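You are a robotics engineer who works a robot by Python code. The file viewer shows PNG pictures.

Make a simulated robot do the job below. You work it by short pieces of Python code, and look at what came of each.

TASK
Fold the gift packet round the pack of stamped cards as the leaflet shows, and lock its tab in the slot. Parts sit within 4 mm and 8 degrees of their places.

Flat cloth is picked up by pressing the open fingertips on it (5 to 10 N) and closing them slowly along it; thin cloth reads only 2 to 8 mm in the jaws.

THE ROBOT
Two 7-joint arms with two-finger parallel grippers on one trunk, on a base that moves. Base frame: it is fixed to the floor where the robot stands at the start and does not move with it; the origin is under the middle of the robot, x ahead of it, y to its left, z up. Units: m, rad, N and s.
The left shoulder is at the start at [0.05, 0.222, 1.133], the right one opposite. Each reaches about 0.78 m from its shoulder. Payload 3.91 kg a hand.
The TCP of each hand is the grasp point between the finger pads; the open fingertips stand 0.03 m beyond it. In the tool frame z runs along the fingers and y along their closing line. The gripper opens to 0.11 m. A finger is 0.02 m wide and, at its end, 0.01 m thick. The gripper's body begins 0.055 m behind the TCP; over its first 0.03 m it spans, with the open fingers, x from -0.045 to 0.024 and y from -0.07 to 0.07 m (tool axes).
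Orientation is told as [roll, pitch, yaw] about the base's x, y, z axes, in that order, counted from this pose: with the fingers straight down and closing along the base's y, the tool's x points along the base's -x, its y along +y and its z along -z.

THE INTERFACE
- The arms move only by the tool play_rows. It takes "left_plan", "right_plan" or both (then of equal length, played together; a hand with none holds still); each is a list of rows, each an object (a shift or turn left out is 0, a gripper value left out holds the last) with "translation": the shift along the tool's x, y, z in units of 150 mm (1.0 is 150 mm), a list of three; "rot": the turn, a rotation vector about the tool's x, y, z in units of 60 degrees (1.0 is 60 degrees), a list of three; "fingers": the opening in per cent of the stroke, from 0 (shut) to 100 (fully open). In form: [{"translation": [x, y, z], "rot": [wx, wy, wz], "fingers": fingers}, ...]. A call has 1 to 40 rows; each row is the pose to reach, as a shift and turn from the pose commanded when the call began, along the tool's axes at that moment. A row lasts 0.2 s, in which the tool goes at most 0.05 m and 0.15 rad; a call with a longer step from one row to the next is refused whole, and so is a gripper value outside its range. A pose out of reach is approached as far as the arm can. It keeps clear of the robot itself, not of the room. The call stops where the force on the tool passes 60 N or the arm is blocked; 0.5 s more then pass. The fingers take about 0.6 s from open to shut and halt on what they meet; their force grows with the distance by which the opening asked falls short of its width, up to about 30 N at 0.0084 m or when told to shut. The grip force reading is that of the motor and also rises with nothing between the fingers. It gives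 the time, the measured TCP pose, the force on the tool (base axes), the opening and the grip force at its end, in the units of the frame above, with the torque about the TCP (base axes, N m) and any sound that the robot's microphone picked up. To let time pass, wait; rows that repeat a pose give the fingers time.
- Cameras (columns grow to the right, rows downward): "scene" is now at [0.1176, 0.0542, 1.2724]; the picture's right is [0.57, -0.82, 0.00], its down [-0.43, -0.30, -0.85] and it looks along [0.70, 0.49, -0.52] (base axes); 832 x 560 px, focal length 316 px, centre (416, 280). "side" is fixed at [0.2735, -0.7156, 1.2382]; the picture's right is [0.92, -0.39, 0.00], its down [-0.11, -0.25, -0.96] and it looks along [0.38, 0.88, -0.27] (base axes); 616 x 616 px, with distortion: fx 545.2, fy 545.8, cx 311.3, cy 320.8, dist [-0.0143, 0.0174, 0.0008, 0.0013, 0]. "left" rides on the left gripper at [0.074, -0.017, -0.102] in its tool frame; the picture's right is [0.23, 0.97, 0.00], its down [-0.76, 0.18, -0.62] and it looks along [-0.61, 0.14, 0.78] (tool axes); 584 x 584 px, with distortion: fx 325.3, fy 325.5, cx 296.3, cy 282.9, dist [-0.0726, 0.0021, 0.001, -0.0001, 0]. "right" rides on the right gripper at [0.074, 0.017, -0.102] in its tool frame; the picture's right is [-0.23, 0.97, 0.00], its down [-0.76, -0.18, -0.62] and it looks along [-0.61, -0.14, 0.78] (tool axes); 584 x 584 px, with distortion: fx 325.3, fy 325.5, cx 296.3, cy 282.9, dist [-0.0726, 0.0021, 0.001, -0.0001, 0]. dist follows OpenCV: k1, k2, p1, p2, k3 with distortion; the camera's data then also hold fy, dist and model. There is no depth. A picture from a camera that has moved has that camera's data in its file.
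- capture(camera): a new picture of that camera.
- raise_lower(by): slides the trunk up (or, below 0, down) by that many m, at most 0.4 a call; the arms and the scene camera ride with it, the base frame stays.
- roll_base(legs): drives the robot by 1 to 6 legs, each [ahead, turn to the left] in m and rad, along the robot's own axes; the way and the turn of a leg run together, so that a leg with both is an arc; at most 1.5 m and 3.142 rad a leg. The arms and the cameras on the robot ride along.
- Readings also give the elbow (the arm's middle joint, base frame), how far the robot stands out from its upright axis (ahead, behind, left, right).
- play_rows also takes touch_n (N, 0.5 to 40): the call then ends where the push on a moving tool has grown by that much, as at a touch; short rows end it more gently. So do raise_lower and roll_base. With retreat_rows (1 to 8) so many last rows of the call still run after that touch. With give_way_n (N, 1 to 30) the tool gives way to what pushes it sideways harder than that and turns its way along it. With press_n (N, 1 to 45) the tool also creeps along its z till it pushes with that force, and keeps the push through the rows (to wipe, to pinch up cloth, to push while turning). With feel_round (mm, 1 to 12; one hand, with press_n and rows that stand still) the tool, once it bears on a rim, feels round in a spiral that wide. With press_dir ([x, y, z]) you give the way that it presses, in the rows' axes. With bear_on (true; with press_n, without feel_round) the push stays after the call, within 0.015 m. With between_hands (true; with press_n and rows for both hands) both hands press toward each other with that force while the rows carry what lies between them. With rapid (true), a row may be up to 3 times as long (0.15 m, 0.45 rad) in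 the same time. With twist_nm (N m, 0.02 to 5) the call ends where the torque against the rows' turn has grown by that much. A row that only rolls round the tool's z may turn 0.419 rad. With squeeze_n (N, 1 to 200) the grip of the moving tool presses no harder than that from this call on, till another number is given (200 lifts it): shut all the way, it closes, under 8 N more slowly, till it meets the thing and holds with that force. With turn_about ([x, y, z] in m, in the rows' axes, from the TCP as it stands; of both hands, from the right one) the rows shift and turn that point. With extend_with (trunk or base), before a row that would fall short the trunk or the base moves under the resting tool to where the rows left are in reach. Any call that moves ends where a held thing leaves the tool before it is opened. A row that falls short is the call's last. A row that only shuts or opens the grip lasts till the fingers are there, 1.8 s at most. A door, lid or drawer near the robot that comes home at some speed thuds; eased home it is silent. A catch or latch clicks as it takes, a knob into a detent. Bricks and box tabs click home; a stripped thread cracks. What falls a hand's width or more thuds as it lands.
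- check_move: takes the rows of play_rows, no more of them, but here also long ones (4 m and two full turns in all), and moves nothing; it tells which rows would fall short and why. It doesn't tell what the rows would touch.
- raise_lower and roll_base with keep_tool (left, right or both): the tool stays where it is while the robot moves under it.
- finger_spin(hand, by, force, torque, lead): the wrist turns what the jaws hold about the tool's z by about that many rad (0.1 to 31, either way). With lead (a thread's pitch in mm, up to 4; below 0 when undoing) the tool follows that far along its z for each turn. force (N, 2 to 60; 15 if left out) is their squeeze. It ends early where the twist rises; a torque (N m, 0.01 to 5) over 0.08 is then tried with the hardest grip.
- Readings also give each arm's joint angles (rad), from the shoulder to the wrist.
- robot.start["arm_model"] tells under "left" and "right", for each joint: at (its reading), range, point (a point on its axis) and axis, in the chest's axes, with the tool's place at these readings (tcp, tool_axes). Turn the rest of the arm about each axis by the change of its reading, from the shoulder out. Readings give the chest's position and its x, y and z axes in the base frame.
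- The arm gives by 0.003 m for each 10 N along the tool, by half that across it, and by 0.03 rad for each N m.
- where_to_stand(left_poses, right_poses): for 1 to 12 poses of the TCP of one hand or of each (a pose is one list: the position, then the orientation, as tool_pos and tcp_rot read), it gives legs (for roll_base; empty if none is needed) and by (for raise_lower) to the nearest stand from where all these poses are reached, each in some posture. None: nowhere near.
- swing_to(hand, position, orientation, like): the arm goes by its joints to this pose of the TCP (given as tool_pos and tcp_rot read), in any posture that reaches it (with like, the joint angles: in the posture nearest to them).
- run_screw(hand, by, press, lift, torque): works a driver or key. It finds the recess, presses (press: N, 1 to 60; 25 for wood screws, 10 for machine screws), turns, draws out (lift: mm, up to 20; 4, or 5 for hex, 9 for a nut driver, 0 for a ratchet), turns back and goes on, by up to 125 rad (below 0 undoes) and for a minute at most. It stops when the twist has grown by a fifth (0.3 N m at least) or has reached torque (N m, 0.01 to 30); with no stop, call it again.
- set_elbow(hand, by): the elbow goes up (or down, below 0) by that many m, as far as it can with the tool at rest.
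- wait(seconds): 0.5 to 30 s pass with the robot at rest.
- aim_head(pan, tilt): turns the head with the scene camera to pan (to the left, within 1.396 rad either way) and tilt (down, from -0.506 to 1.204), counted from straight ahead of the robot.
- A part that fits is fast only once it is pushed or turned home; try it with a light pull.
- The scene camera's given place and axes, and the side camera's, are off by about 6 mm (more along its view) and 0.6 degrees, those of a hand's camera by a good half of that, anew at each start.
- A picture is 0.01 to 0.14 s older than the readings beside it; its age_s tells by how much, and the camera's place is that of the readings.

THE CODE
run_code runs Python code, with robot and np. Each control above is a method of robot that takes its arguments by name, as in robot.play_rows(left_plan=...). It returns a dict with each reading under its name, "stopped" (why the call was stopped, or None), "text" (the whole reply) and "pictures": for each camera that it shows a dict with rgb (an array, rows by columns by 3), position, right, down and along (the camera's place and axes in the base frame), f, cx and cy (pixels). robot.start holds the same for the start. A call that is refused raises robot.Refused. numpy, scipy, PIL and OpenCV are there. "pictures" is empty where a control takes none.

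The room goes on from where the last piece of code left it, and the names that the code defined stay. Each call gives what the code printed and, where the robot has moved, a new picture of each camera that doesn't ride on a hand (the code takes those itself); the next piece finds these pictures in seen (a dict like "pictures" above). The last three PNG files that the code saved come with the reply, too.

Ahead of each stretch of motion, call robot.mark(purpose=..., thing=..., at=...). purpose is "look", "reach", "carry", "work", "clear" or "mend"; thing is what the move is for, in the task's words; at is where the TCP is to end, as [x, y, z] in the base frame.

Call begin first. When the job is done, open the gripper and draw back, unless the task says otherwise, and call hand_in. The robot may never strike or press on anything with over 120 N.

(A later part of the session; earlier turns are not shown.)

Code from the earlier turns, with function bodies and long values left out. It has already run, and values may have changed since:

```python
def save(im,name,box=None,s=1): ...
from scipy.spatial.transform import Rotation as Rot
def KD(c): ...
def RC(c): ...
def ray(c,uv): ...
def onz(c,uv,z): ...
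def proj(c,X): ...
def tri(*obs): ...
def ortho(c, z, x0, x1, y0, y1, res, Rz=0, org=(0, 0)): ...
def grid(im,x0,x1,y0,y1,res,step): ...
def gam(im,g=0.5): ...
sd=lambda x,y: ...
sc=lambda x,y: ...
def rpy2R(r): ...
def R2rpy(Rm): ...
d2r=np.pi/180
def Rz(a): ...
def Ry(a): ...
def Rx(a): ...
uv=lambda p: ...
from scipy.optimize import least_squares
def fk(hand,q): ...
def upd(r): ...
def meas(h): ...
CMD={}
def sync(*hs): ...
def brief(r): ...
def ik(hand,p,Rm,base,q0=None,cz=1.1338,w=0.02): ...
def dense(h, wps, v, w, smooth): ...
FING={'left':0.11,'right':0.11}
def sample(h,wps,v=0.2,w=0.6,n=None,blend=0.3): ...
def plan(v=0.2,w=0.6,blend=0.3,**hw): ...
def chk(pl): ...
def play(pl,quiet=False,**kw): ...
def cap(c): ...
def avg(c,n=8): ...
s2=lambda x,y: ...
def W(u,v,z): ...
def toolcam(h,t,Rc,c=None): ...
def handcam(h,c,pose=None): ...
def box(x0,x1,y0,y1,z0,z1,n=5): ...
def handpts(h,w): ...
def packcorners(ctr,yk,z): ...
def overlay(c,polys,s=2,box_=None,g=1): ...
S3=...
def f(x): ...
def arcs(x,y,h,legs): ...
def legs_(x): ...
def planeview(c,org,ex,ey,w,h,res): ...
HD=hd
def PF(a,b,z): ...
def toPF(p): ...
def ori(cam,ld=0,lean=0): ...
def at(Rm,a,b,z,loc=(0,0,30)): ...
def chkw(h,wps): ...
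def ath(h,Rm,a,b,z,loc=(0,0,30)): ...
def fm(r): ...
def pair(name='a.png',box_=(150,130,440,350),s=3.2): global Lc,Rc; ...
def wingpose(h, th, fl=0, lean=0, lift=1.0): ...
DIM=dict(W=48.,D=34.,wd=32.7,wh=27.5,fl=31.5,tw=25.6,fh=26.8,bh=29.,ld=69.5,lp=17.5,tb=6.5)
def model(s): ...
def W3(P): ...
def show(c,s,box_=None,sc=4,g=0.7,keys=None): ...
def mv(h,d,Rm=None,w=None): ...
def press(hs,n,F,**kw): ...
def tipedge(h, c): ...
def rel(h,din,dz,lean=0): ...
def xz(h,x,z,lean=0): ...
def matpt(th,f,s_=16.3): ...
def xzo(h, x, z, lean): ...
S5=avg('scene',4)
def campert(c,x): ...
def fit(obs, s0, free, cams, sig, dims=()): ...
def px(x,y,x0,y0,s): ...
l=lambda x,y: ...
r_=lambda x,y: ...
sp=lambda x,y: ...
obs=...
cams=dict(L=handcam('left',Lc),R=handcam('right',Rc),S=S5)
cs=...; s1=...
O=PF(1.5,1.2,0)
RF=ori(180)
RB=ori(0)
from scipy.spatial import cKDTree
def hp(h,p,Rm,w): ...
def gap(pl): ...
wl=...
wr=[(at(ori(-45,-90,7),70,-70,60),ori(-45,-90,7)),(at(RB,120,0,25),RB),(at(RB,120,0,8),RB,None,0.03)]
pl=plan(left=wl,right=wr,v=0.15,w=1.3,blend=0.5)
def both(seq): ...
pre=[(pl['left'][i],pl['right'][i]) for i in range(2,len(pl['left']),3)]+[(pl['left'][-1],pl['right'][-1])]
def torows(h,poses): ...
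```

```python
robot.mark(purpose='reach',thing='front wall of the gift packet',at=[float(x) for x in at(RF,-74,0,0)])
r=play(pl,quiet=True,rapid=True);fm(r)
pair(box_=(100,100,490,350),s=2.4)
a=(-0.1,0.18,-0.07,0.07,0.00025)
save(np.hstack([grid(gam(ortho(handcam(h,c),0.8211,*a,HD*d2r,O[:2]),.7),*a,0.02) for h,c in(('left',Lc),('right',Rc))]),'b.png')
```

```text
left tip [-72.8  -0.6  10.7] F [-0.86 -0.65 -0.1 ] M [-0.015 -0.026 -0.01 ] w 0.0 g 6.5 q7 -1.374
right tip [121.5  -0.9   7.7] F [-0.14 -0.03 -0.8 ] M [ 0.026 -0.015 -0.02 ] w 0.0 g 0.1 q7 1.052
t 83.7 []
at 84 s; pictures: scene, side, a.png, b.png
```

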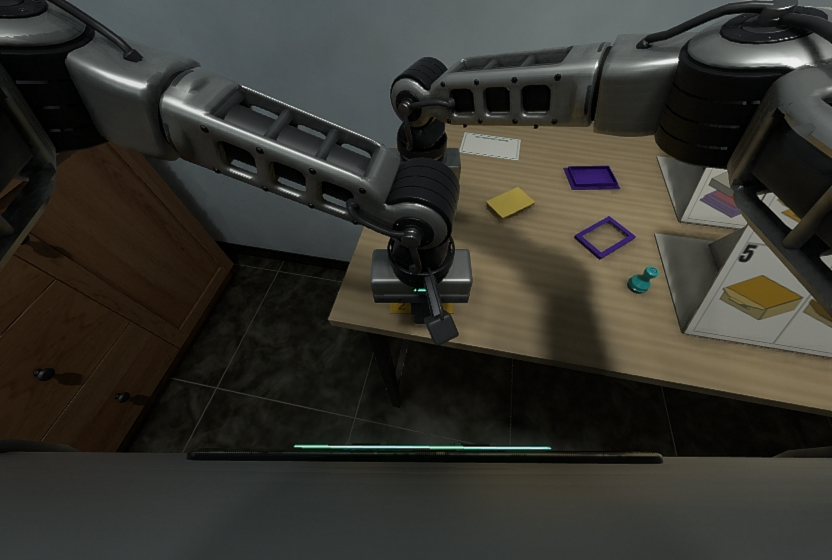

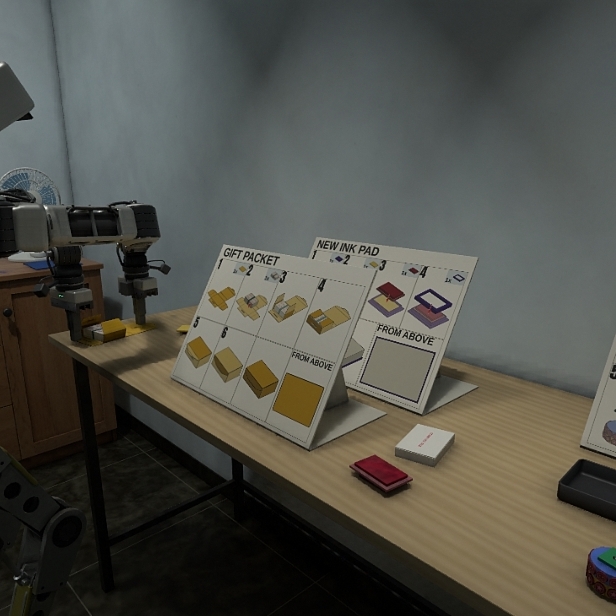

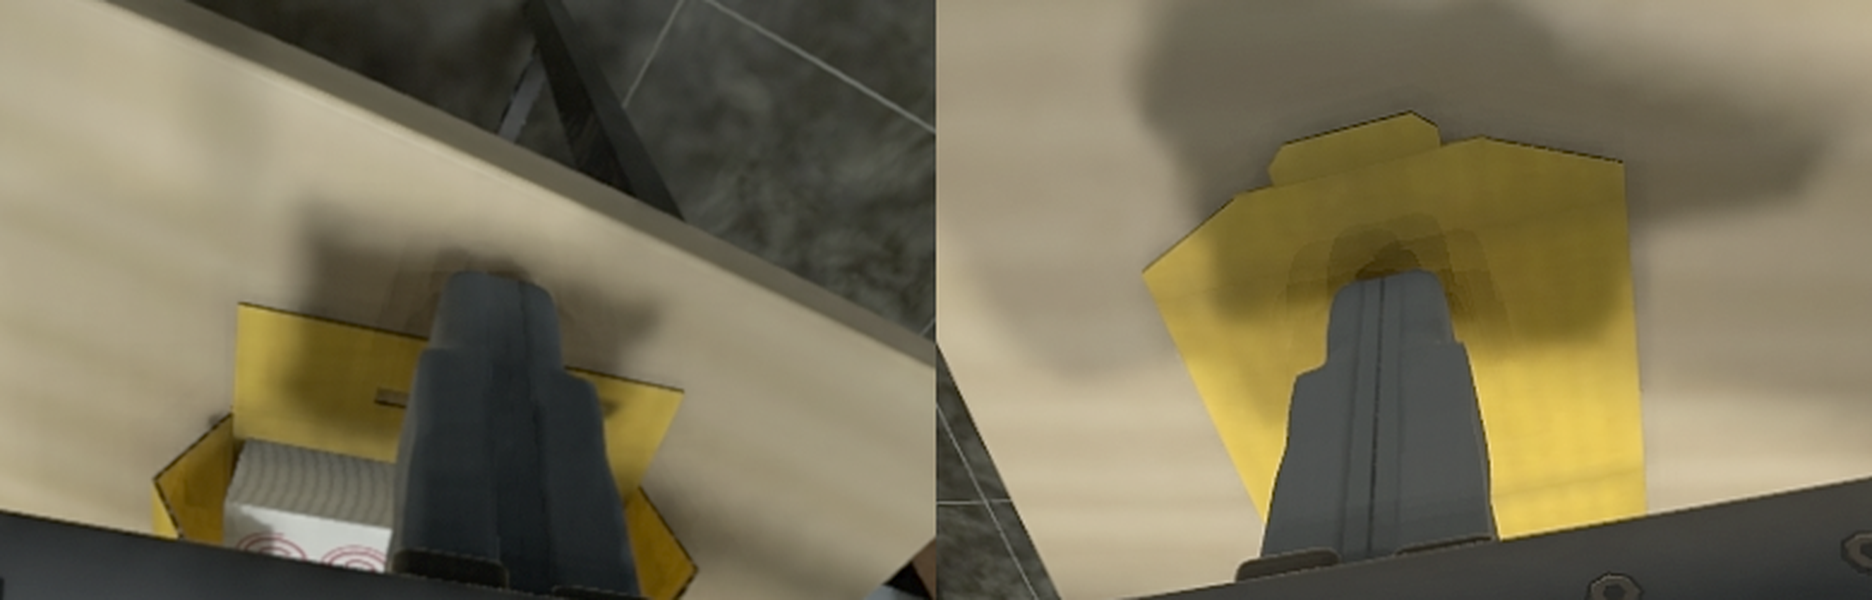

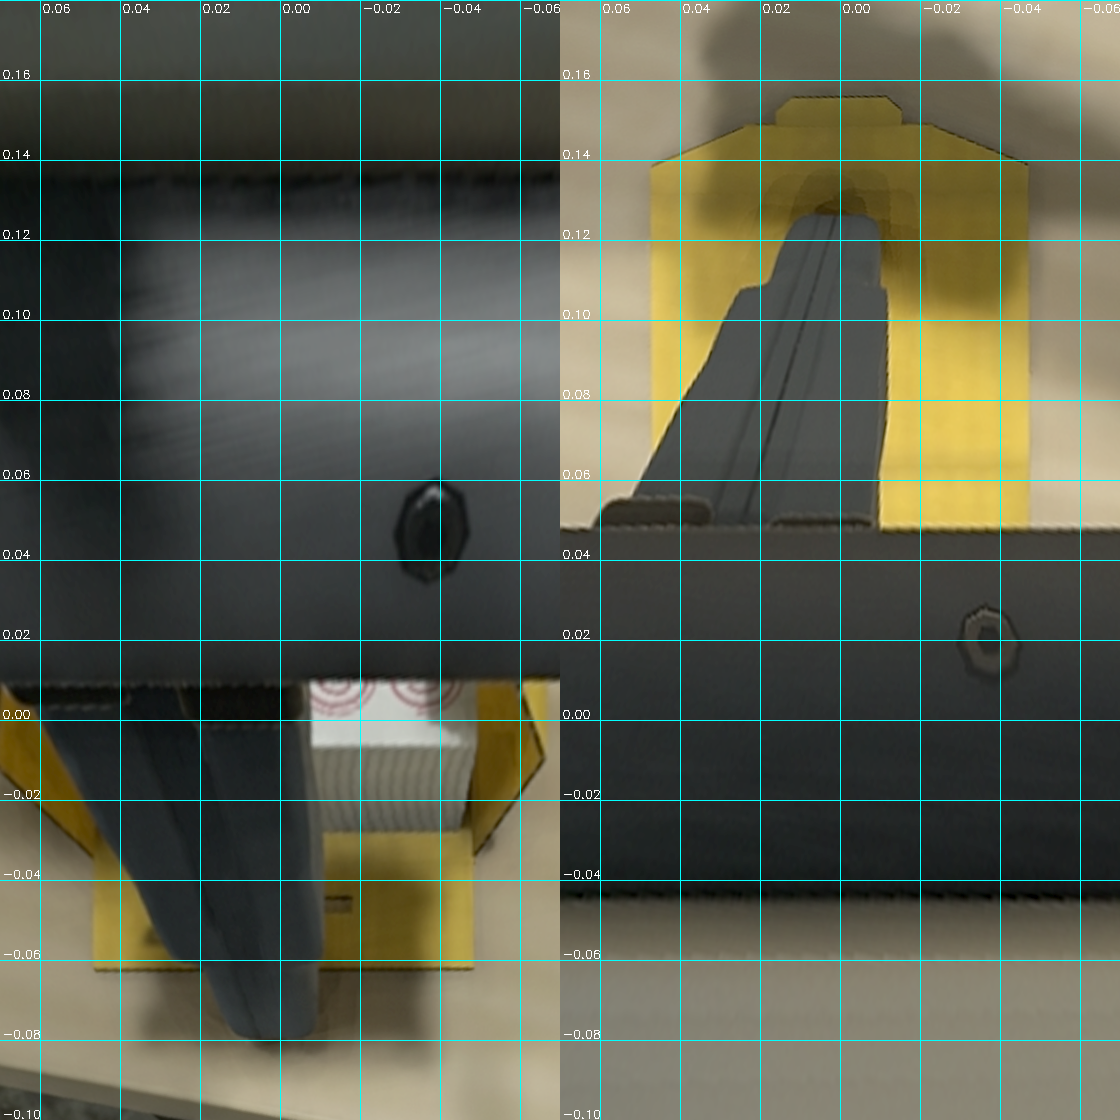

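```python
DIM.update(W=47.3,D=33.7,wd=32.3,wh=27.2,fl=31.0,tw=25.3,fh=26.5,bh=28.7,ld=68.8,lp=17.5,tb=6.7)
robot.mark(purpose='work',thing='front wall of the gift packet',at=[float(x) for x in at(RF,-38,0,20)])
pl=plan(left=[(at(RF,-74,-0.5,1.0),RF,None,0.03)],right=[(at(RB,120,0,2.0),RB,None,0.03)],blend=0.2)
r=play(pl,quiet=True);fm(r)
r=press(['right'],7,10,bear_on=True)
r=press(['left'],5,1.5)
print({h:toPF(CMD[h][0]).round(1) for h in CMD})
def edge_a(h,c,b0,b1,a0,a1,z=0.8211,sg=-1):
    im=ortho(handcam(h,c),z,a0/1000,a1/1000,b0/1000,b1/1000,0.0001,HD*d2r,O[:2]).astype(float).mean(1)
    y=(im[:,0]+im[:,1])/2-im[:,2];aa=a1-np.arange(len(y))*0.1;t=(y.max()+y.min())/2
    return (aa[y>t]*sg).max()*sg
Lc=avg('left',3);print(edge_a('left',Lc,-45,-35,-70,-55),edge_a('left',Lc,35,45,-70,-55))
```

```text
left tip [-72.2   0.8   1.1] F [-0.16 -0.84  0.1 ] M [0.027 0.007 0.01 ] w 0.0 g 7.0 q7 -1.372
right tip [120.8  -1.6   2.4] F [-0.09 -1.11  0.5 ] M [ 0.026 -0.015  0.   ] w 0.0 g 0.1 q7 1.051
t 84.6 []
left tip [-72.7   0.7   1.4] F [-0.07 -0.13  0.04] M [ 0.021 -0.024 -0.01 ] w 0.0 g 6.8 q7 -1.372
right tip [120.9  -0.3   1. ] F [-1.91 -1.51  9.22] M [-0.062  0.072  0.02 ] w 0.0 g 0.1 q7 1.049
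t 86.2 []
left tip [-73.4  -0.3  -1.1] F [0.01 0.18 0.4 ] M [ 0.048 -0.017  0.01 ] w 0.0 g 6.9 q7 -1.37
right tip [120.9  -0.3   1. ] F [-1.96 -1.94 10.12] M [-0.075  0.069  0.01 ] w 0.0 g 0.0 q7 1.049
t 87.4 []
{'left': array([-74. ,  -0.5,  28.9]), 'right': array([120.,  -0.,  31.])}
-61.6 -62.0
at 87 s; pictures: scene, side
```

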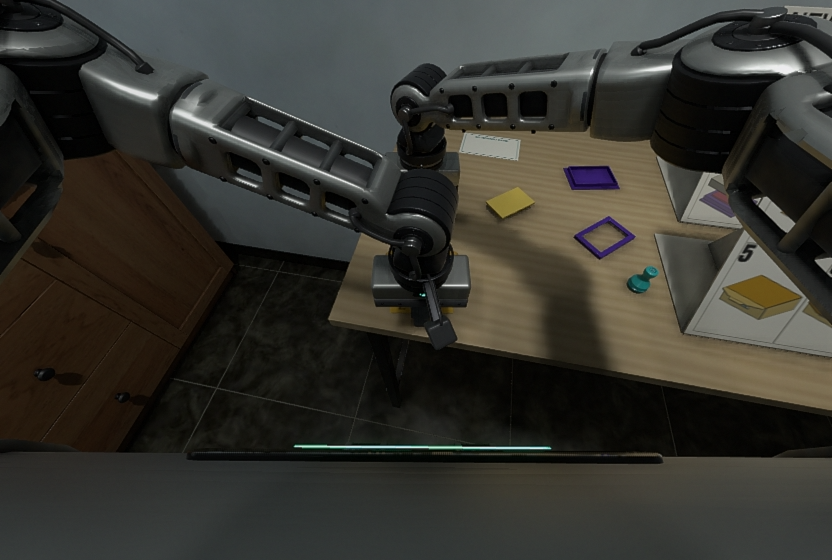

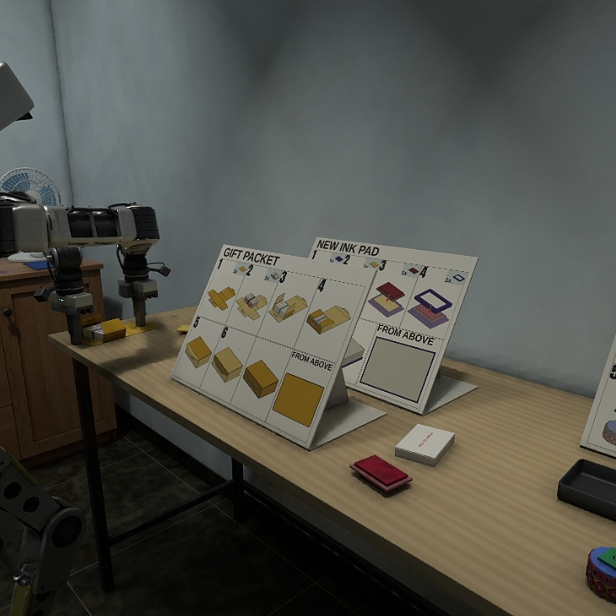

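```python
r=play({'left':[mv('left',(d,0,-0.25)) for d in(1.3,2.7,4.0,4.0,4.0,4.0,4.0)]},quiet=True);fm(r)
Lc=avg('left',3);print(edge_a('left',Lc,-45,-35,-70,-55),edge_a('left',Lc,35,45,-70,-55),toPF(CMD['left'][0]))
```

```text
left tip [-72.8   0.6   0.3] F [-4.85  1.3   5.17] M [0.062 0.103 0.03 ] w 0.0 g 7.1 q7 -1.386
right tip [120.9  -0.2   1. ] F [-0.94 -2.13  8.9 ] M [-0.089  0.065  0.03 ] w 0.0 g 0.1 q7 1.049
t 88.9 []
-58.5 -59.1 [-70.    -0.5   28.65]
at 89 s; pictures: scene, side
```

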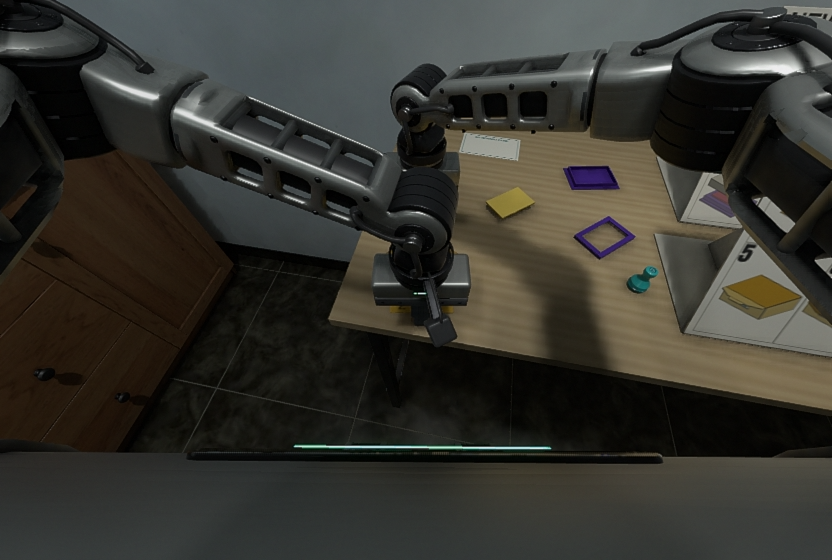

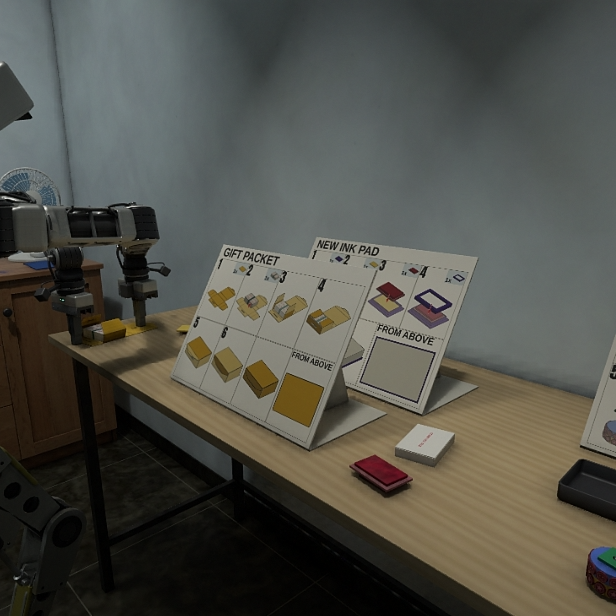

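```python
r=play({'left':[mv('left',d) for d in((0.2,0,0.6),(0.8,0,1.2),(1.4,0,1.5),(1.4,0,1.5),(1.4,0,1.5),(1.4,0,1.5))]},quiet=True);fm(r)
Lc=avg('left',3);print(edge_a('left',Lc,-45,-35,-70,-55),edge_a('left',Lc,35,45,-70,-55),toPF(CMD['left'][0]))
save(gam(Lc['rgb'],.7),'a.png',(130,170,430,350),5)
```

```text
left tip [-69.2  -0.6   1. ] F [-3.66  0.38 -0.02] M [-0.01   0.099  0.03 ] w 0.0 g 7.0 q7 -1.395
right tip [121.5  -0.1   1. ] F [-0.36 -0.95  9.2 ] M [-0.05  -0.005  0.03 ] w 0.0 g 0.0 q7 1.049
t 90.2 []
-58.3 -58.9 [-68.6   -0.5   30.15]
at 90 s; pictures: scene, side, a.png
```

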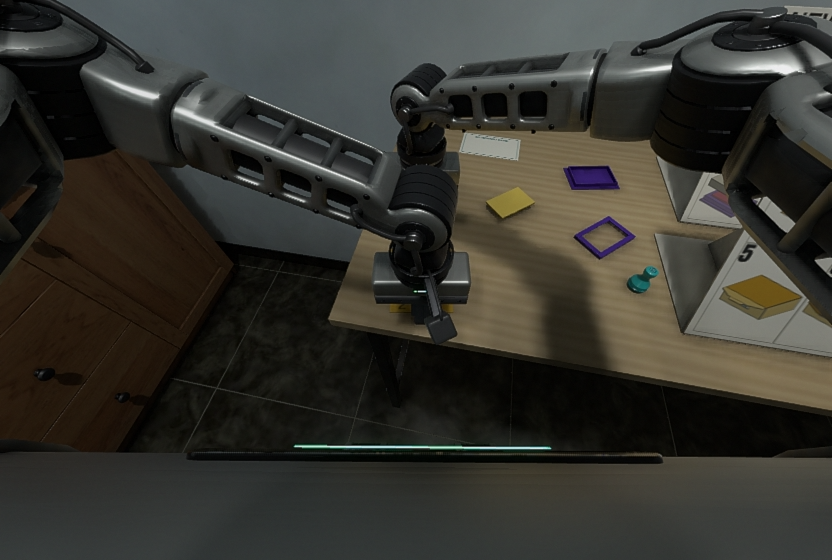

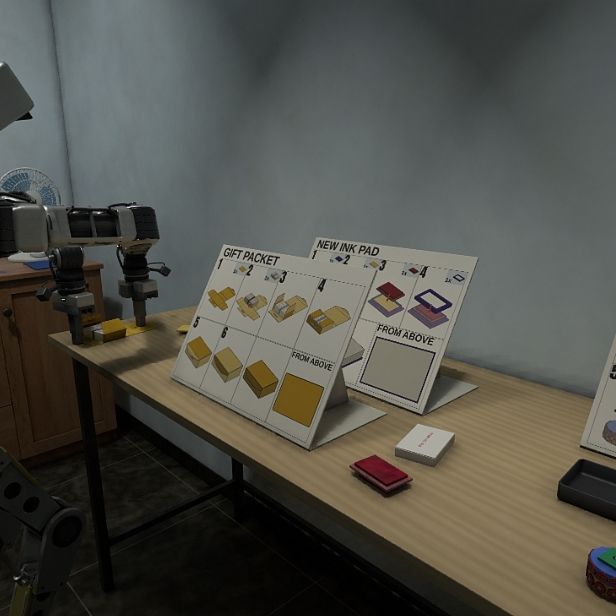

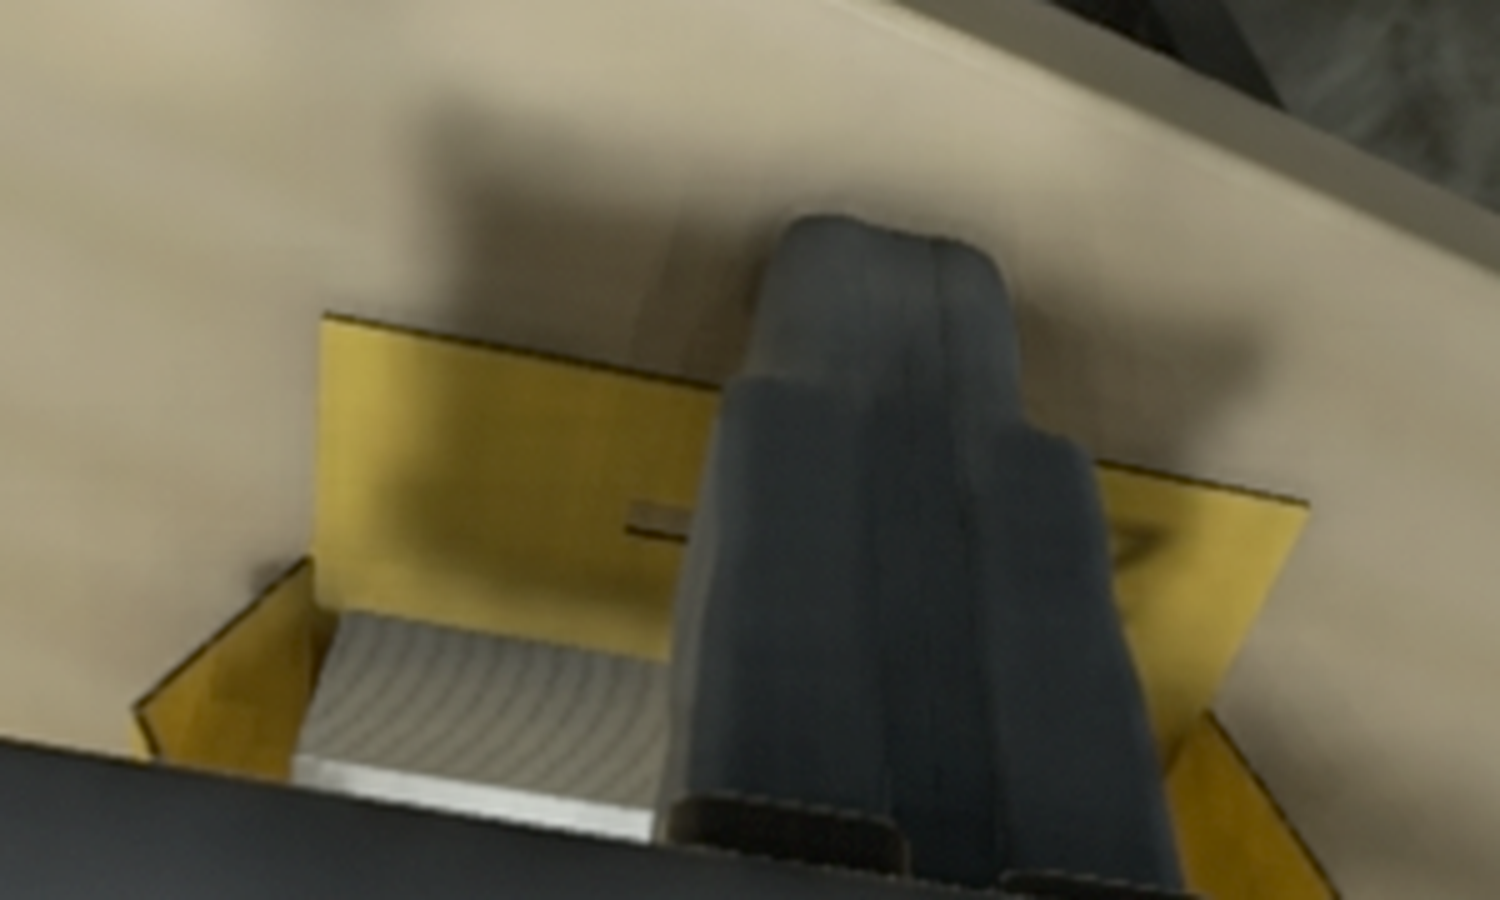

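```python
PF0=CMD['left'][0].copy()
def fw(x,z): return (PF0+Rz(HD)@np.array([23.5-x,0,z])/1000,RF,FING['left'])
path=[(26.5*np.cos(t*d2r)-ov,26.5*np.sin(t*d2r)) for t,ov in((2,3.2),(5,3.3),(10,3.3),(17,3.2),(25,3.0),(33,2.7),(41,2.4),(47,2.2))]
path+=[path[-1]]*3
r=play({'left':[fw(*x) for x in path]},quiet=True);fm(r)
Lc=avg('left',3)
save(gam(Lc['rgb'],.7),'a.png',(130,170,430,350),5)
```

```text
left tip [-58.9  -0.   18.7] F [ 0.22 -0.03 -0.24] M [ 0.005  0.009 -0.01 ] w 0.0 g 6.3 q7 -1.424
right tip [121.5  -0.1   1. ] F [-0.62 -1.66  9.51] M [-0.032  0.043  0.03 ] w 0.0 g 0.1 q7 1.049
t 92.5 []
at 93 s; pictures: scene, side, a.png
```

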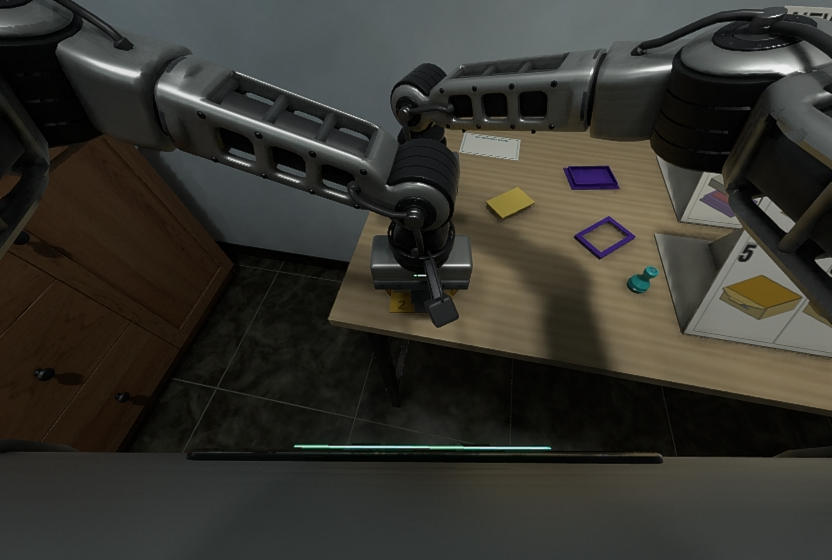

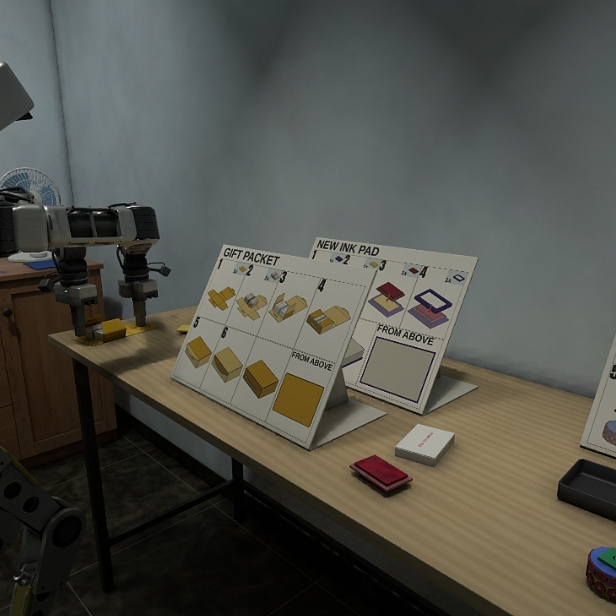

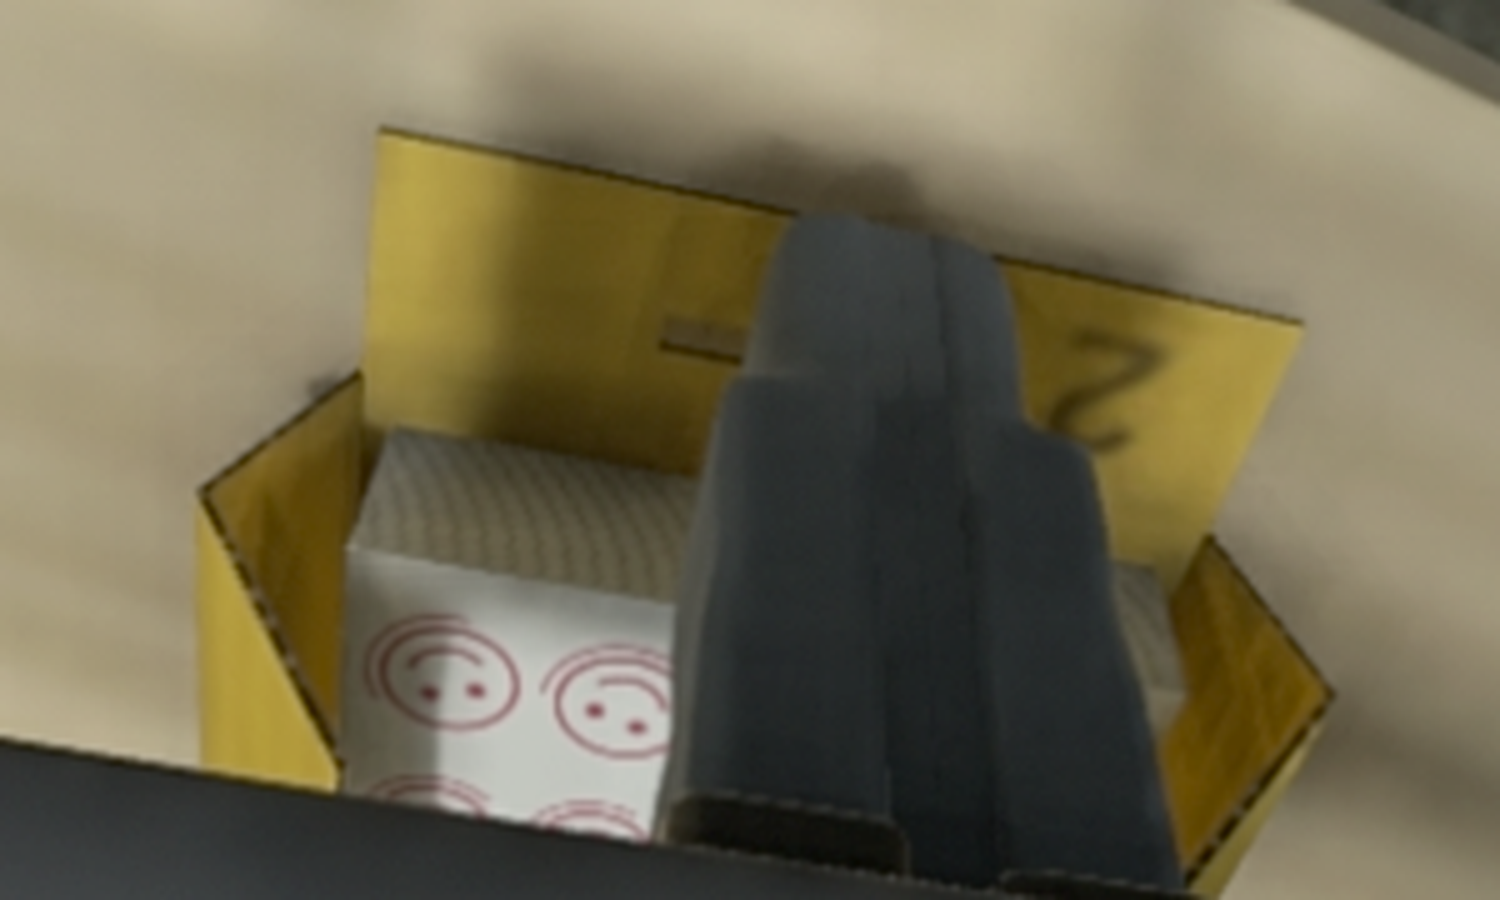

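```python
HIST={'fw_fail':Lc}
print(edge_a('left',Lc,-45,-35,-70,-55),edge_a('left',Lc,35,45,-70,-55))
robot.mark(purpose='mend',thing='front wall of the gift packet',at=[float(x) for x in at(RF,-72,-0.5,0)])
pl=plan(left=[(at(RF,-73.5,-0.5,8),RF),(at(RF,-72.3,-0.5,2),RF,None,0.02),(at(RF,-72.0,-0.5,-1.5),RF,None,0.012)],v=0.06,blend=0.2)
pl['left']+=[pl['left'][-1]]*3
r=play(pl,quiet=True);fm(r)
Lc=avg('left',3);HIST['fw_down']=Lc;print(edge_a('left',Lc,-45,-35,-70,-55),edge_a('left',Lc,35,45,-70,-55),toPF(CMD['left'][0]))
save(gam(Lc['rgb'],.7),'a.png',(130,170,430,350),5)
```

```text
-60.4 -60.7
left tip [-71.4   0.2  -0.3] F [-1.75  1.03  4.81] M [ 0.026  0.043 -0.02 ] w 0.0 g 7.2 q7 -1.379
right tip [121.5  -0.1   1. ] F [-0.52 -1.27  9.68] M [-0.038  0.034  0.02 ] w 0.0 g 0.0 q7 1.049
t 94.4 []
-60.5 -61.0 [-72.   -0.5  28.5]
at 94 s; pictures: scene, side, a.png
```

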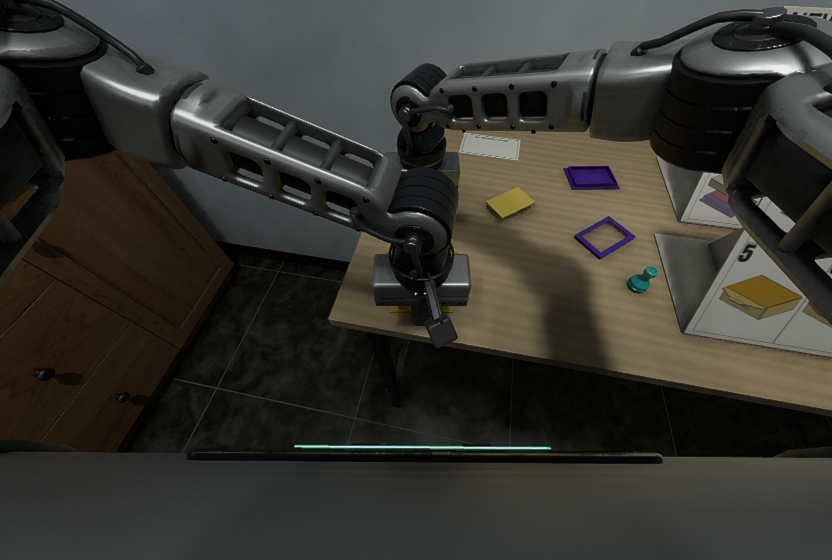

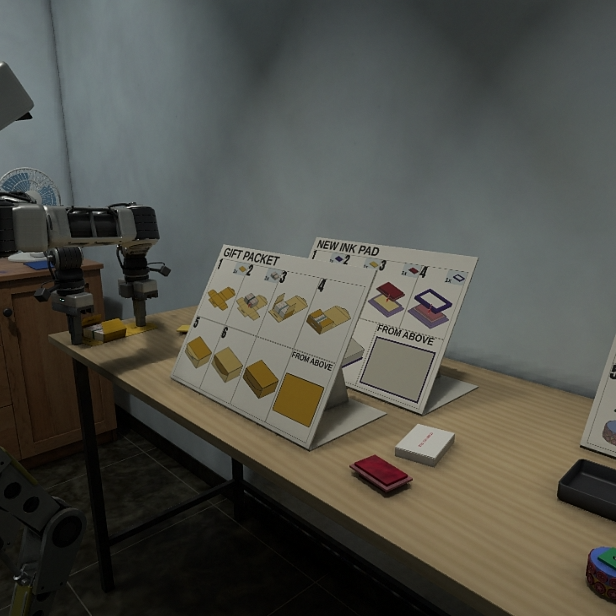

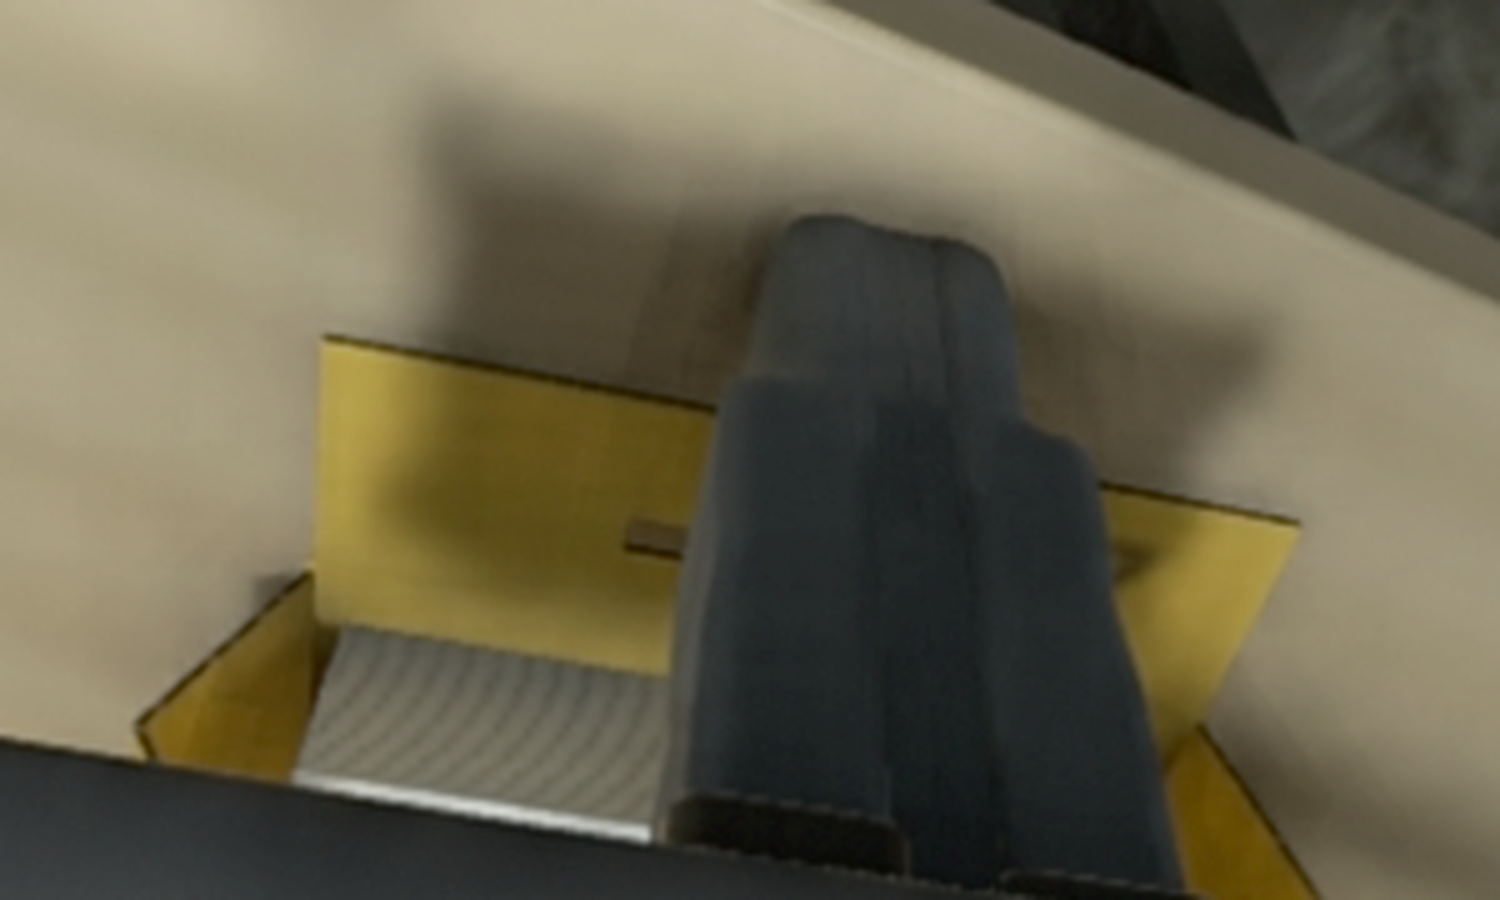

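```python
robot.mark(purpose='work',thing='front wall of the gift packet',at=[float(x) for x in at(RF,-38,0,20)])
path=[(2.8,0,0),(5.5,0,0),(5.6,0,0),(5.6,0,2.5),(6.0,0,6),(6.9,0,10)];path+=[path[-1]]*2
r=play({'left':[mv('left',d) for d in path]},quiet=True);fm(r)
Lc=avg('left',3);HIST['fw_up']=Lc;print(toPF(CMD['left'][0]))
save(gam(Lc['rgb'],.7),'a.png',(130,170,430,350),5)
```

```text
left tip [-64.7  -0.4   6.5] F [-0.12  0.13 -0.09] M [ 0.036  0.002 -0.05 ] w 0.0 g 6.5 q7 -1.408
right tip [121.9  -0.4   1.1] F [ 1.07 -1.1  10.98] M [-0.017  0.01   0.06 ] w 0.0 g 0.2 q7 1.049
t 96.1 []
[-65.1  -0.5  38.5]
at 96 s; pictures: scene, side, a.png
```

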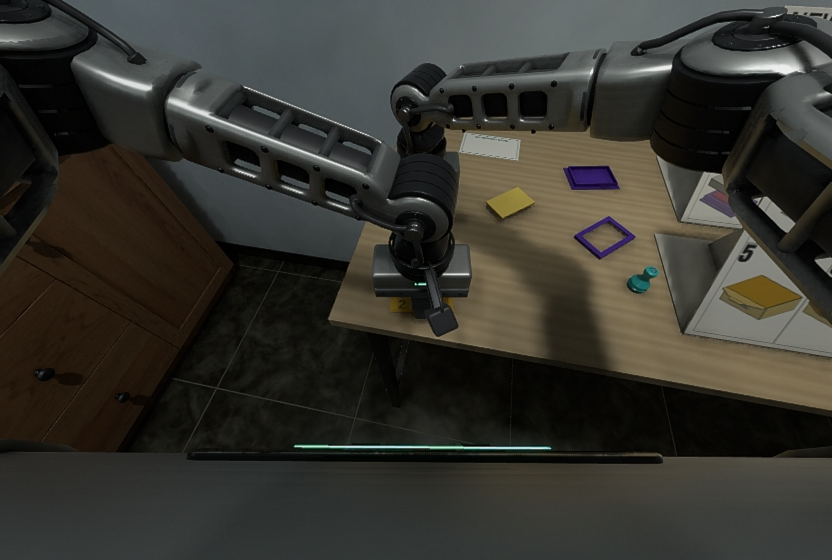

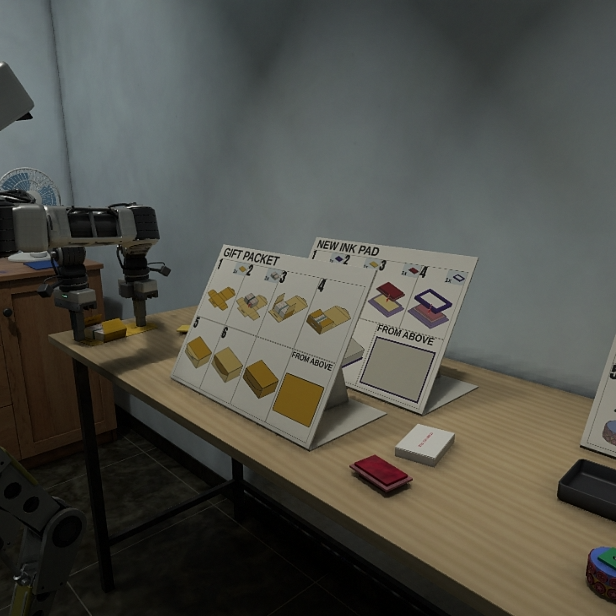

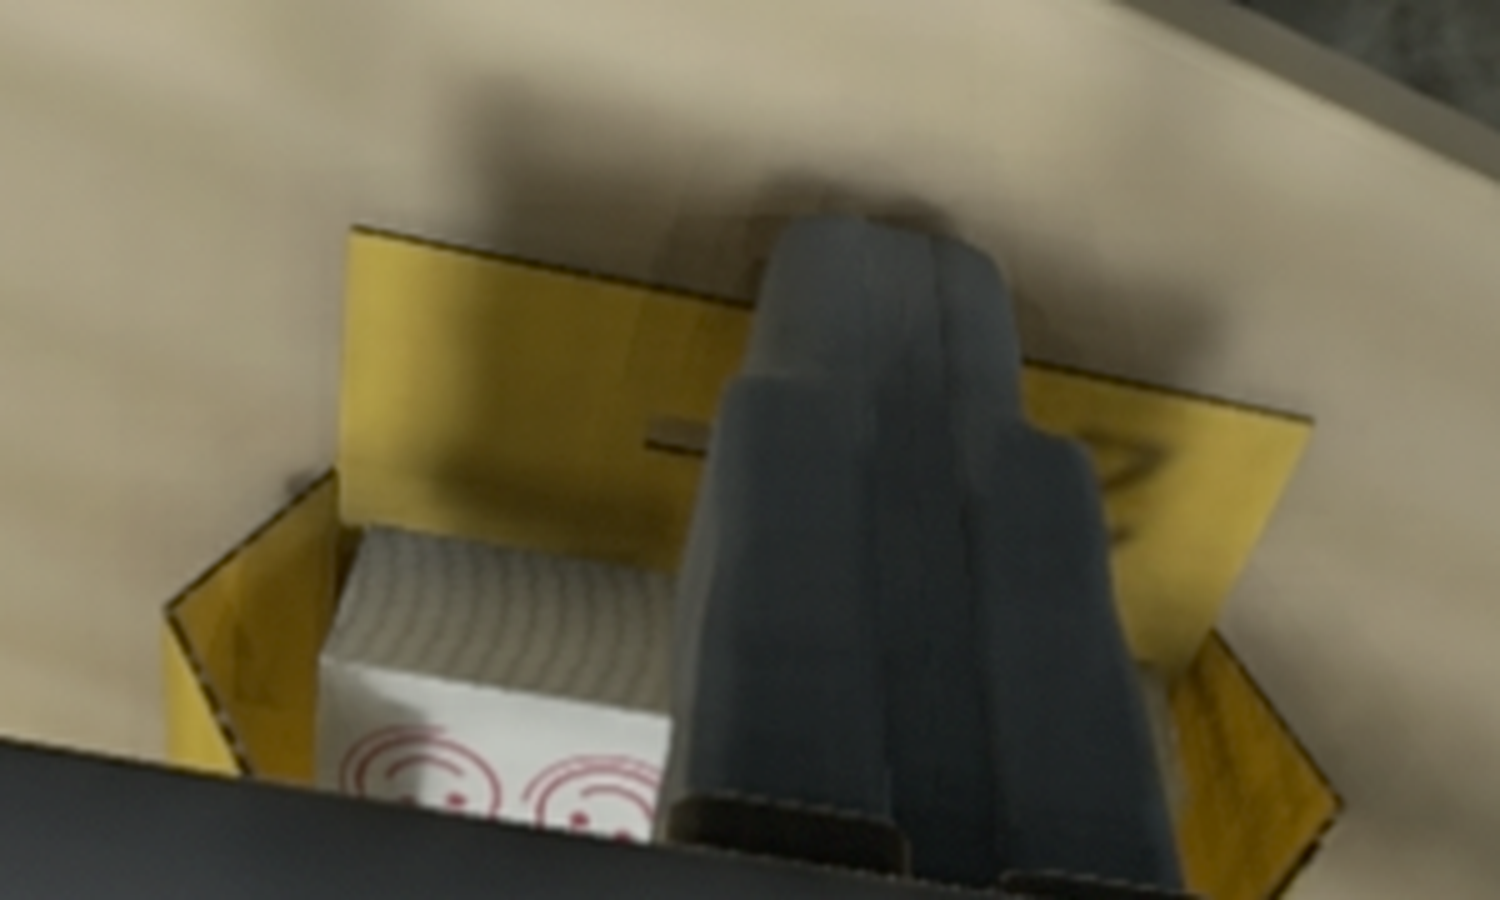

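```python
Rc=avg('right',3)
print('front edge',edge_a('left',Lc,-45,-35,-70,-55),edge_a('left',Lc,35,45,-70,-55))
print('tab tip',edge_a('right',Rc,-8,8,150,162,sg=1),toPF(CMD['right'][0]))
a=(-0.1,0.18,-0.07,0.07,0.00025)
save(np.hstack([grid(gam(ortho(handcam(h,c),0.8211,*a,HD*d2r,O[:2]),.7),*a,0.02) for h,c in(('left',Lc),('right',Rc))]),'b.png')
save(np.hstack([gam(Lc['rgb'][200:260,265:345],.5),gam(Rc['rgb'][200:260,250:330],.5)]),'a.png',None,12)
save(gam(S3['rgb'],.5),'c.png',(560,250,660,350),10)
```

```text
front edge -59.5 -59.9
tab tip 156.2 [120.  -0.  31.]
at 96 s; pictures: b.png, a.png, c.png
```

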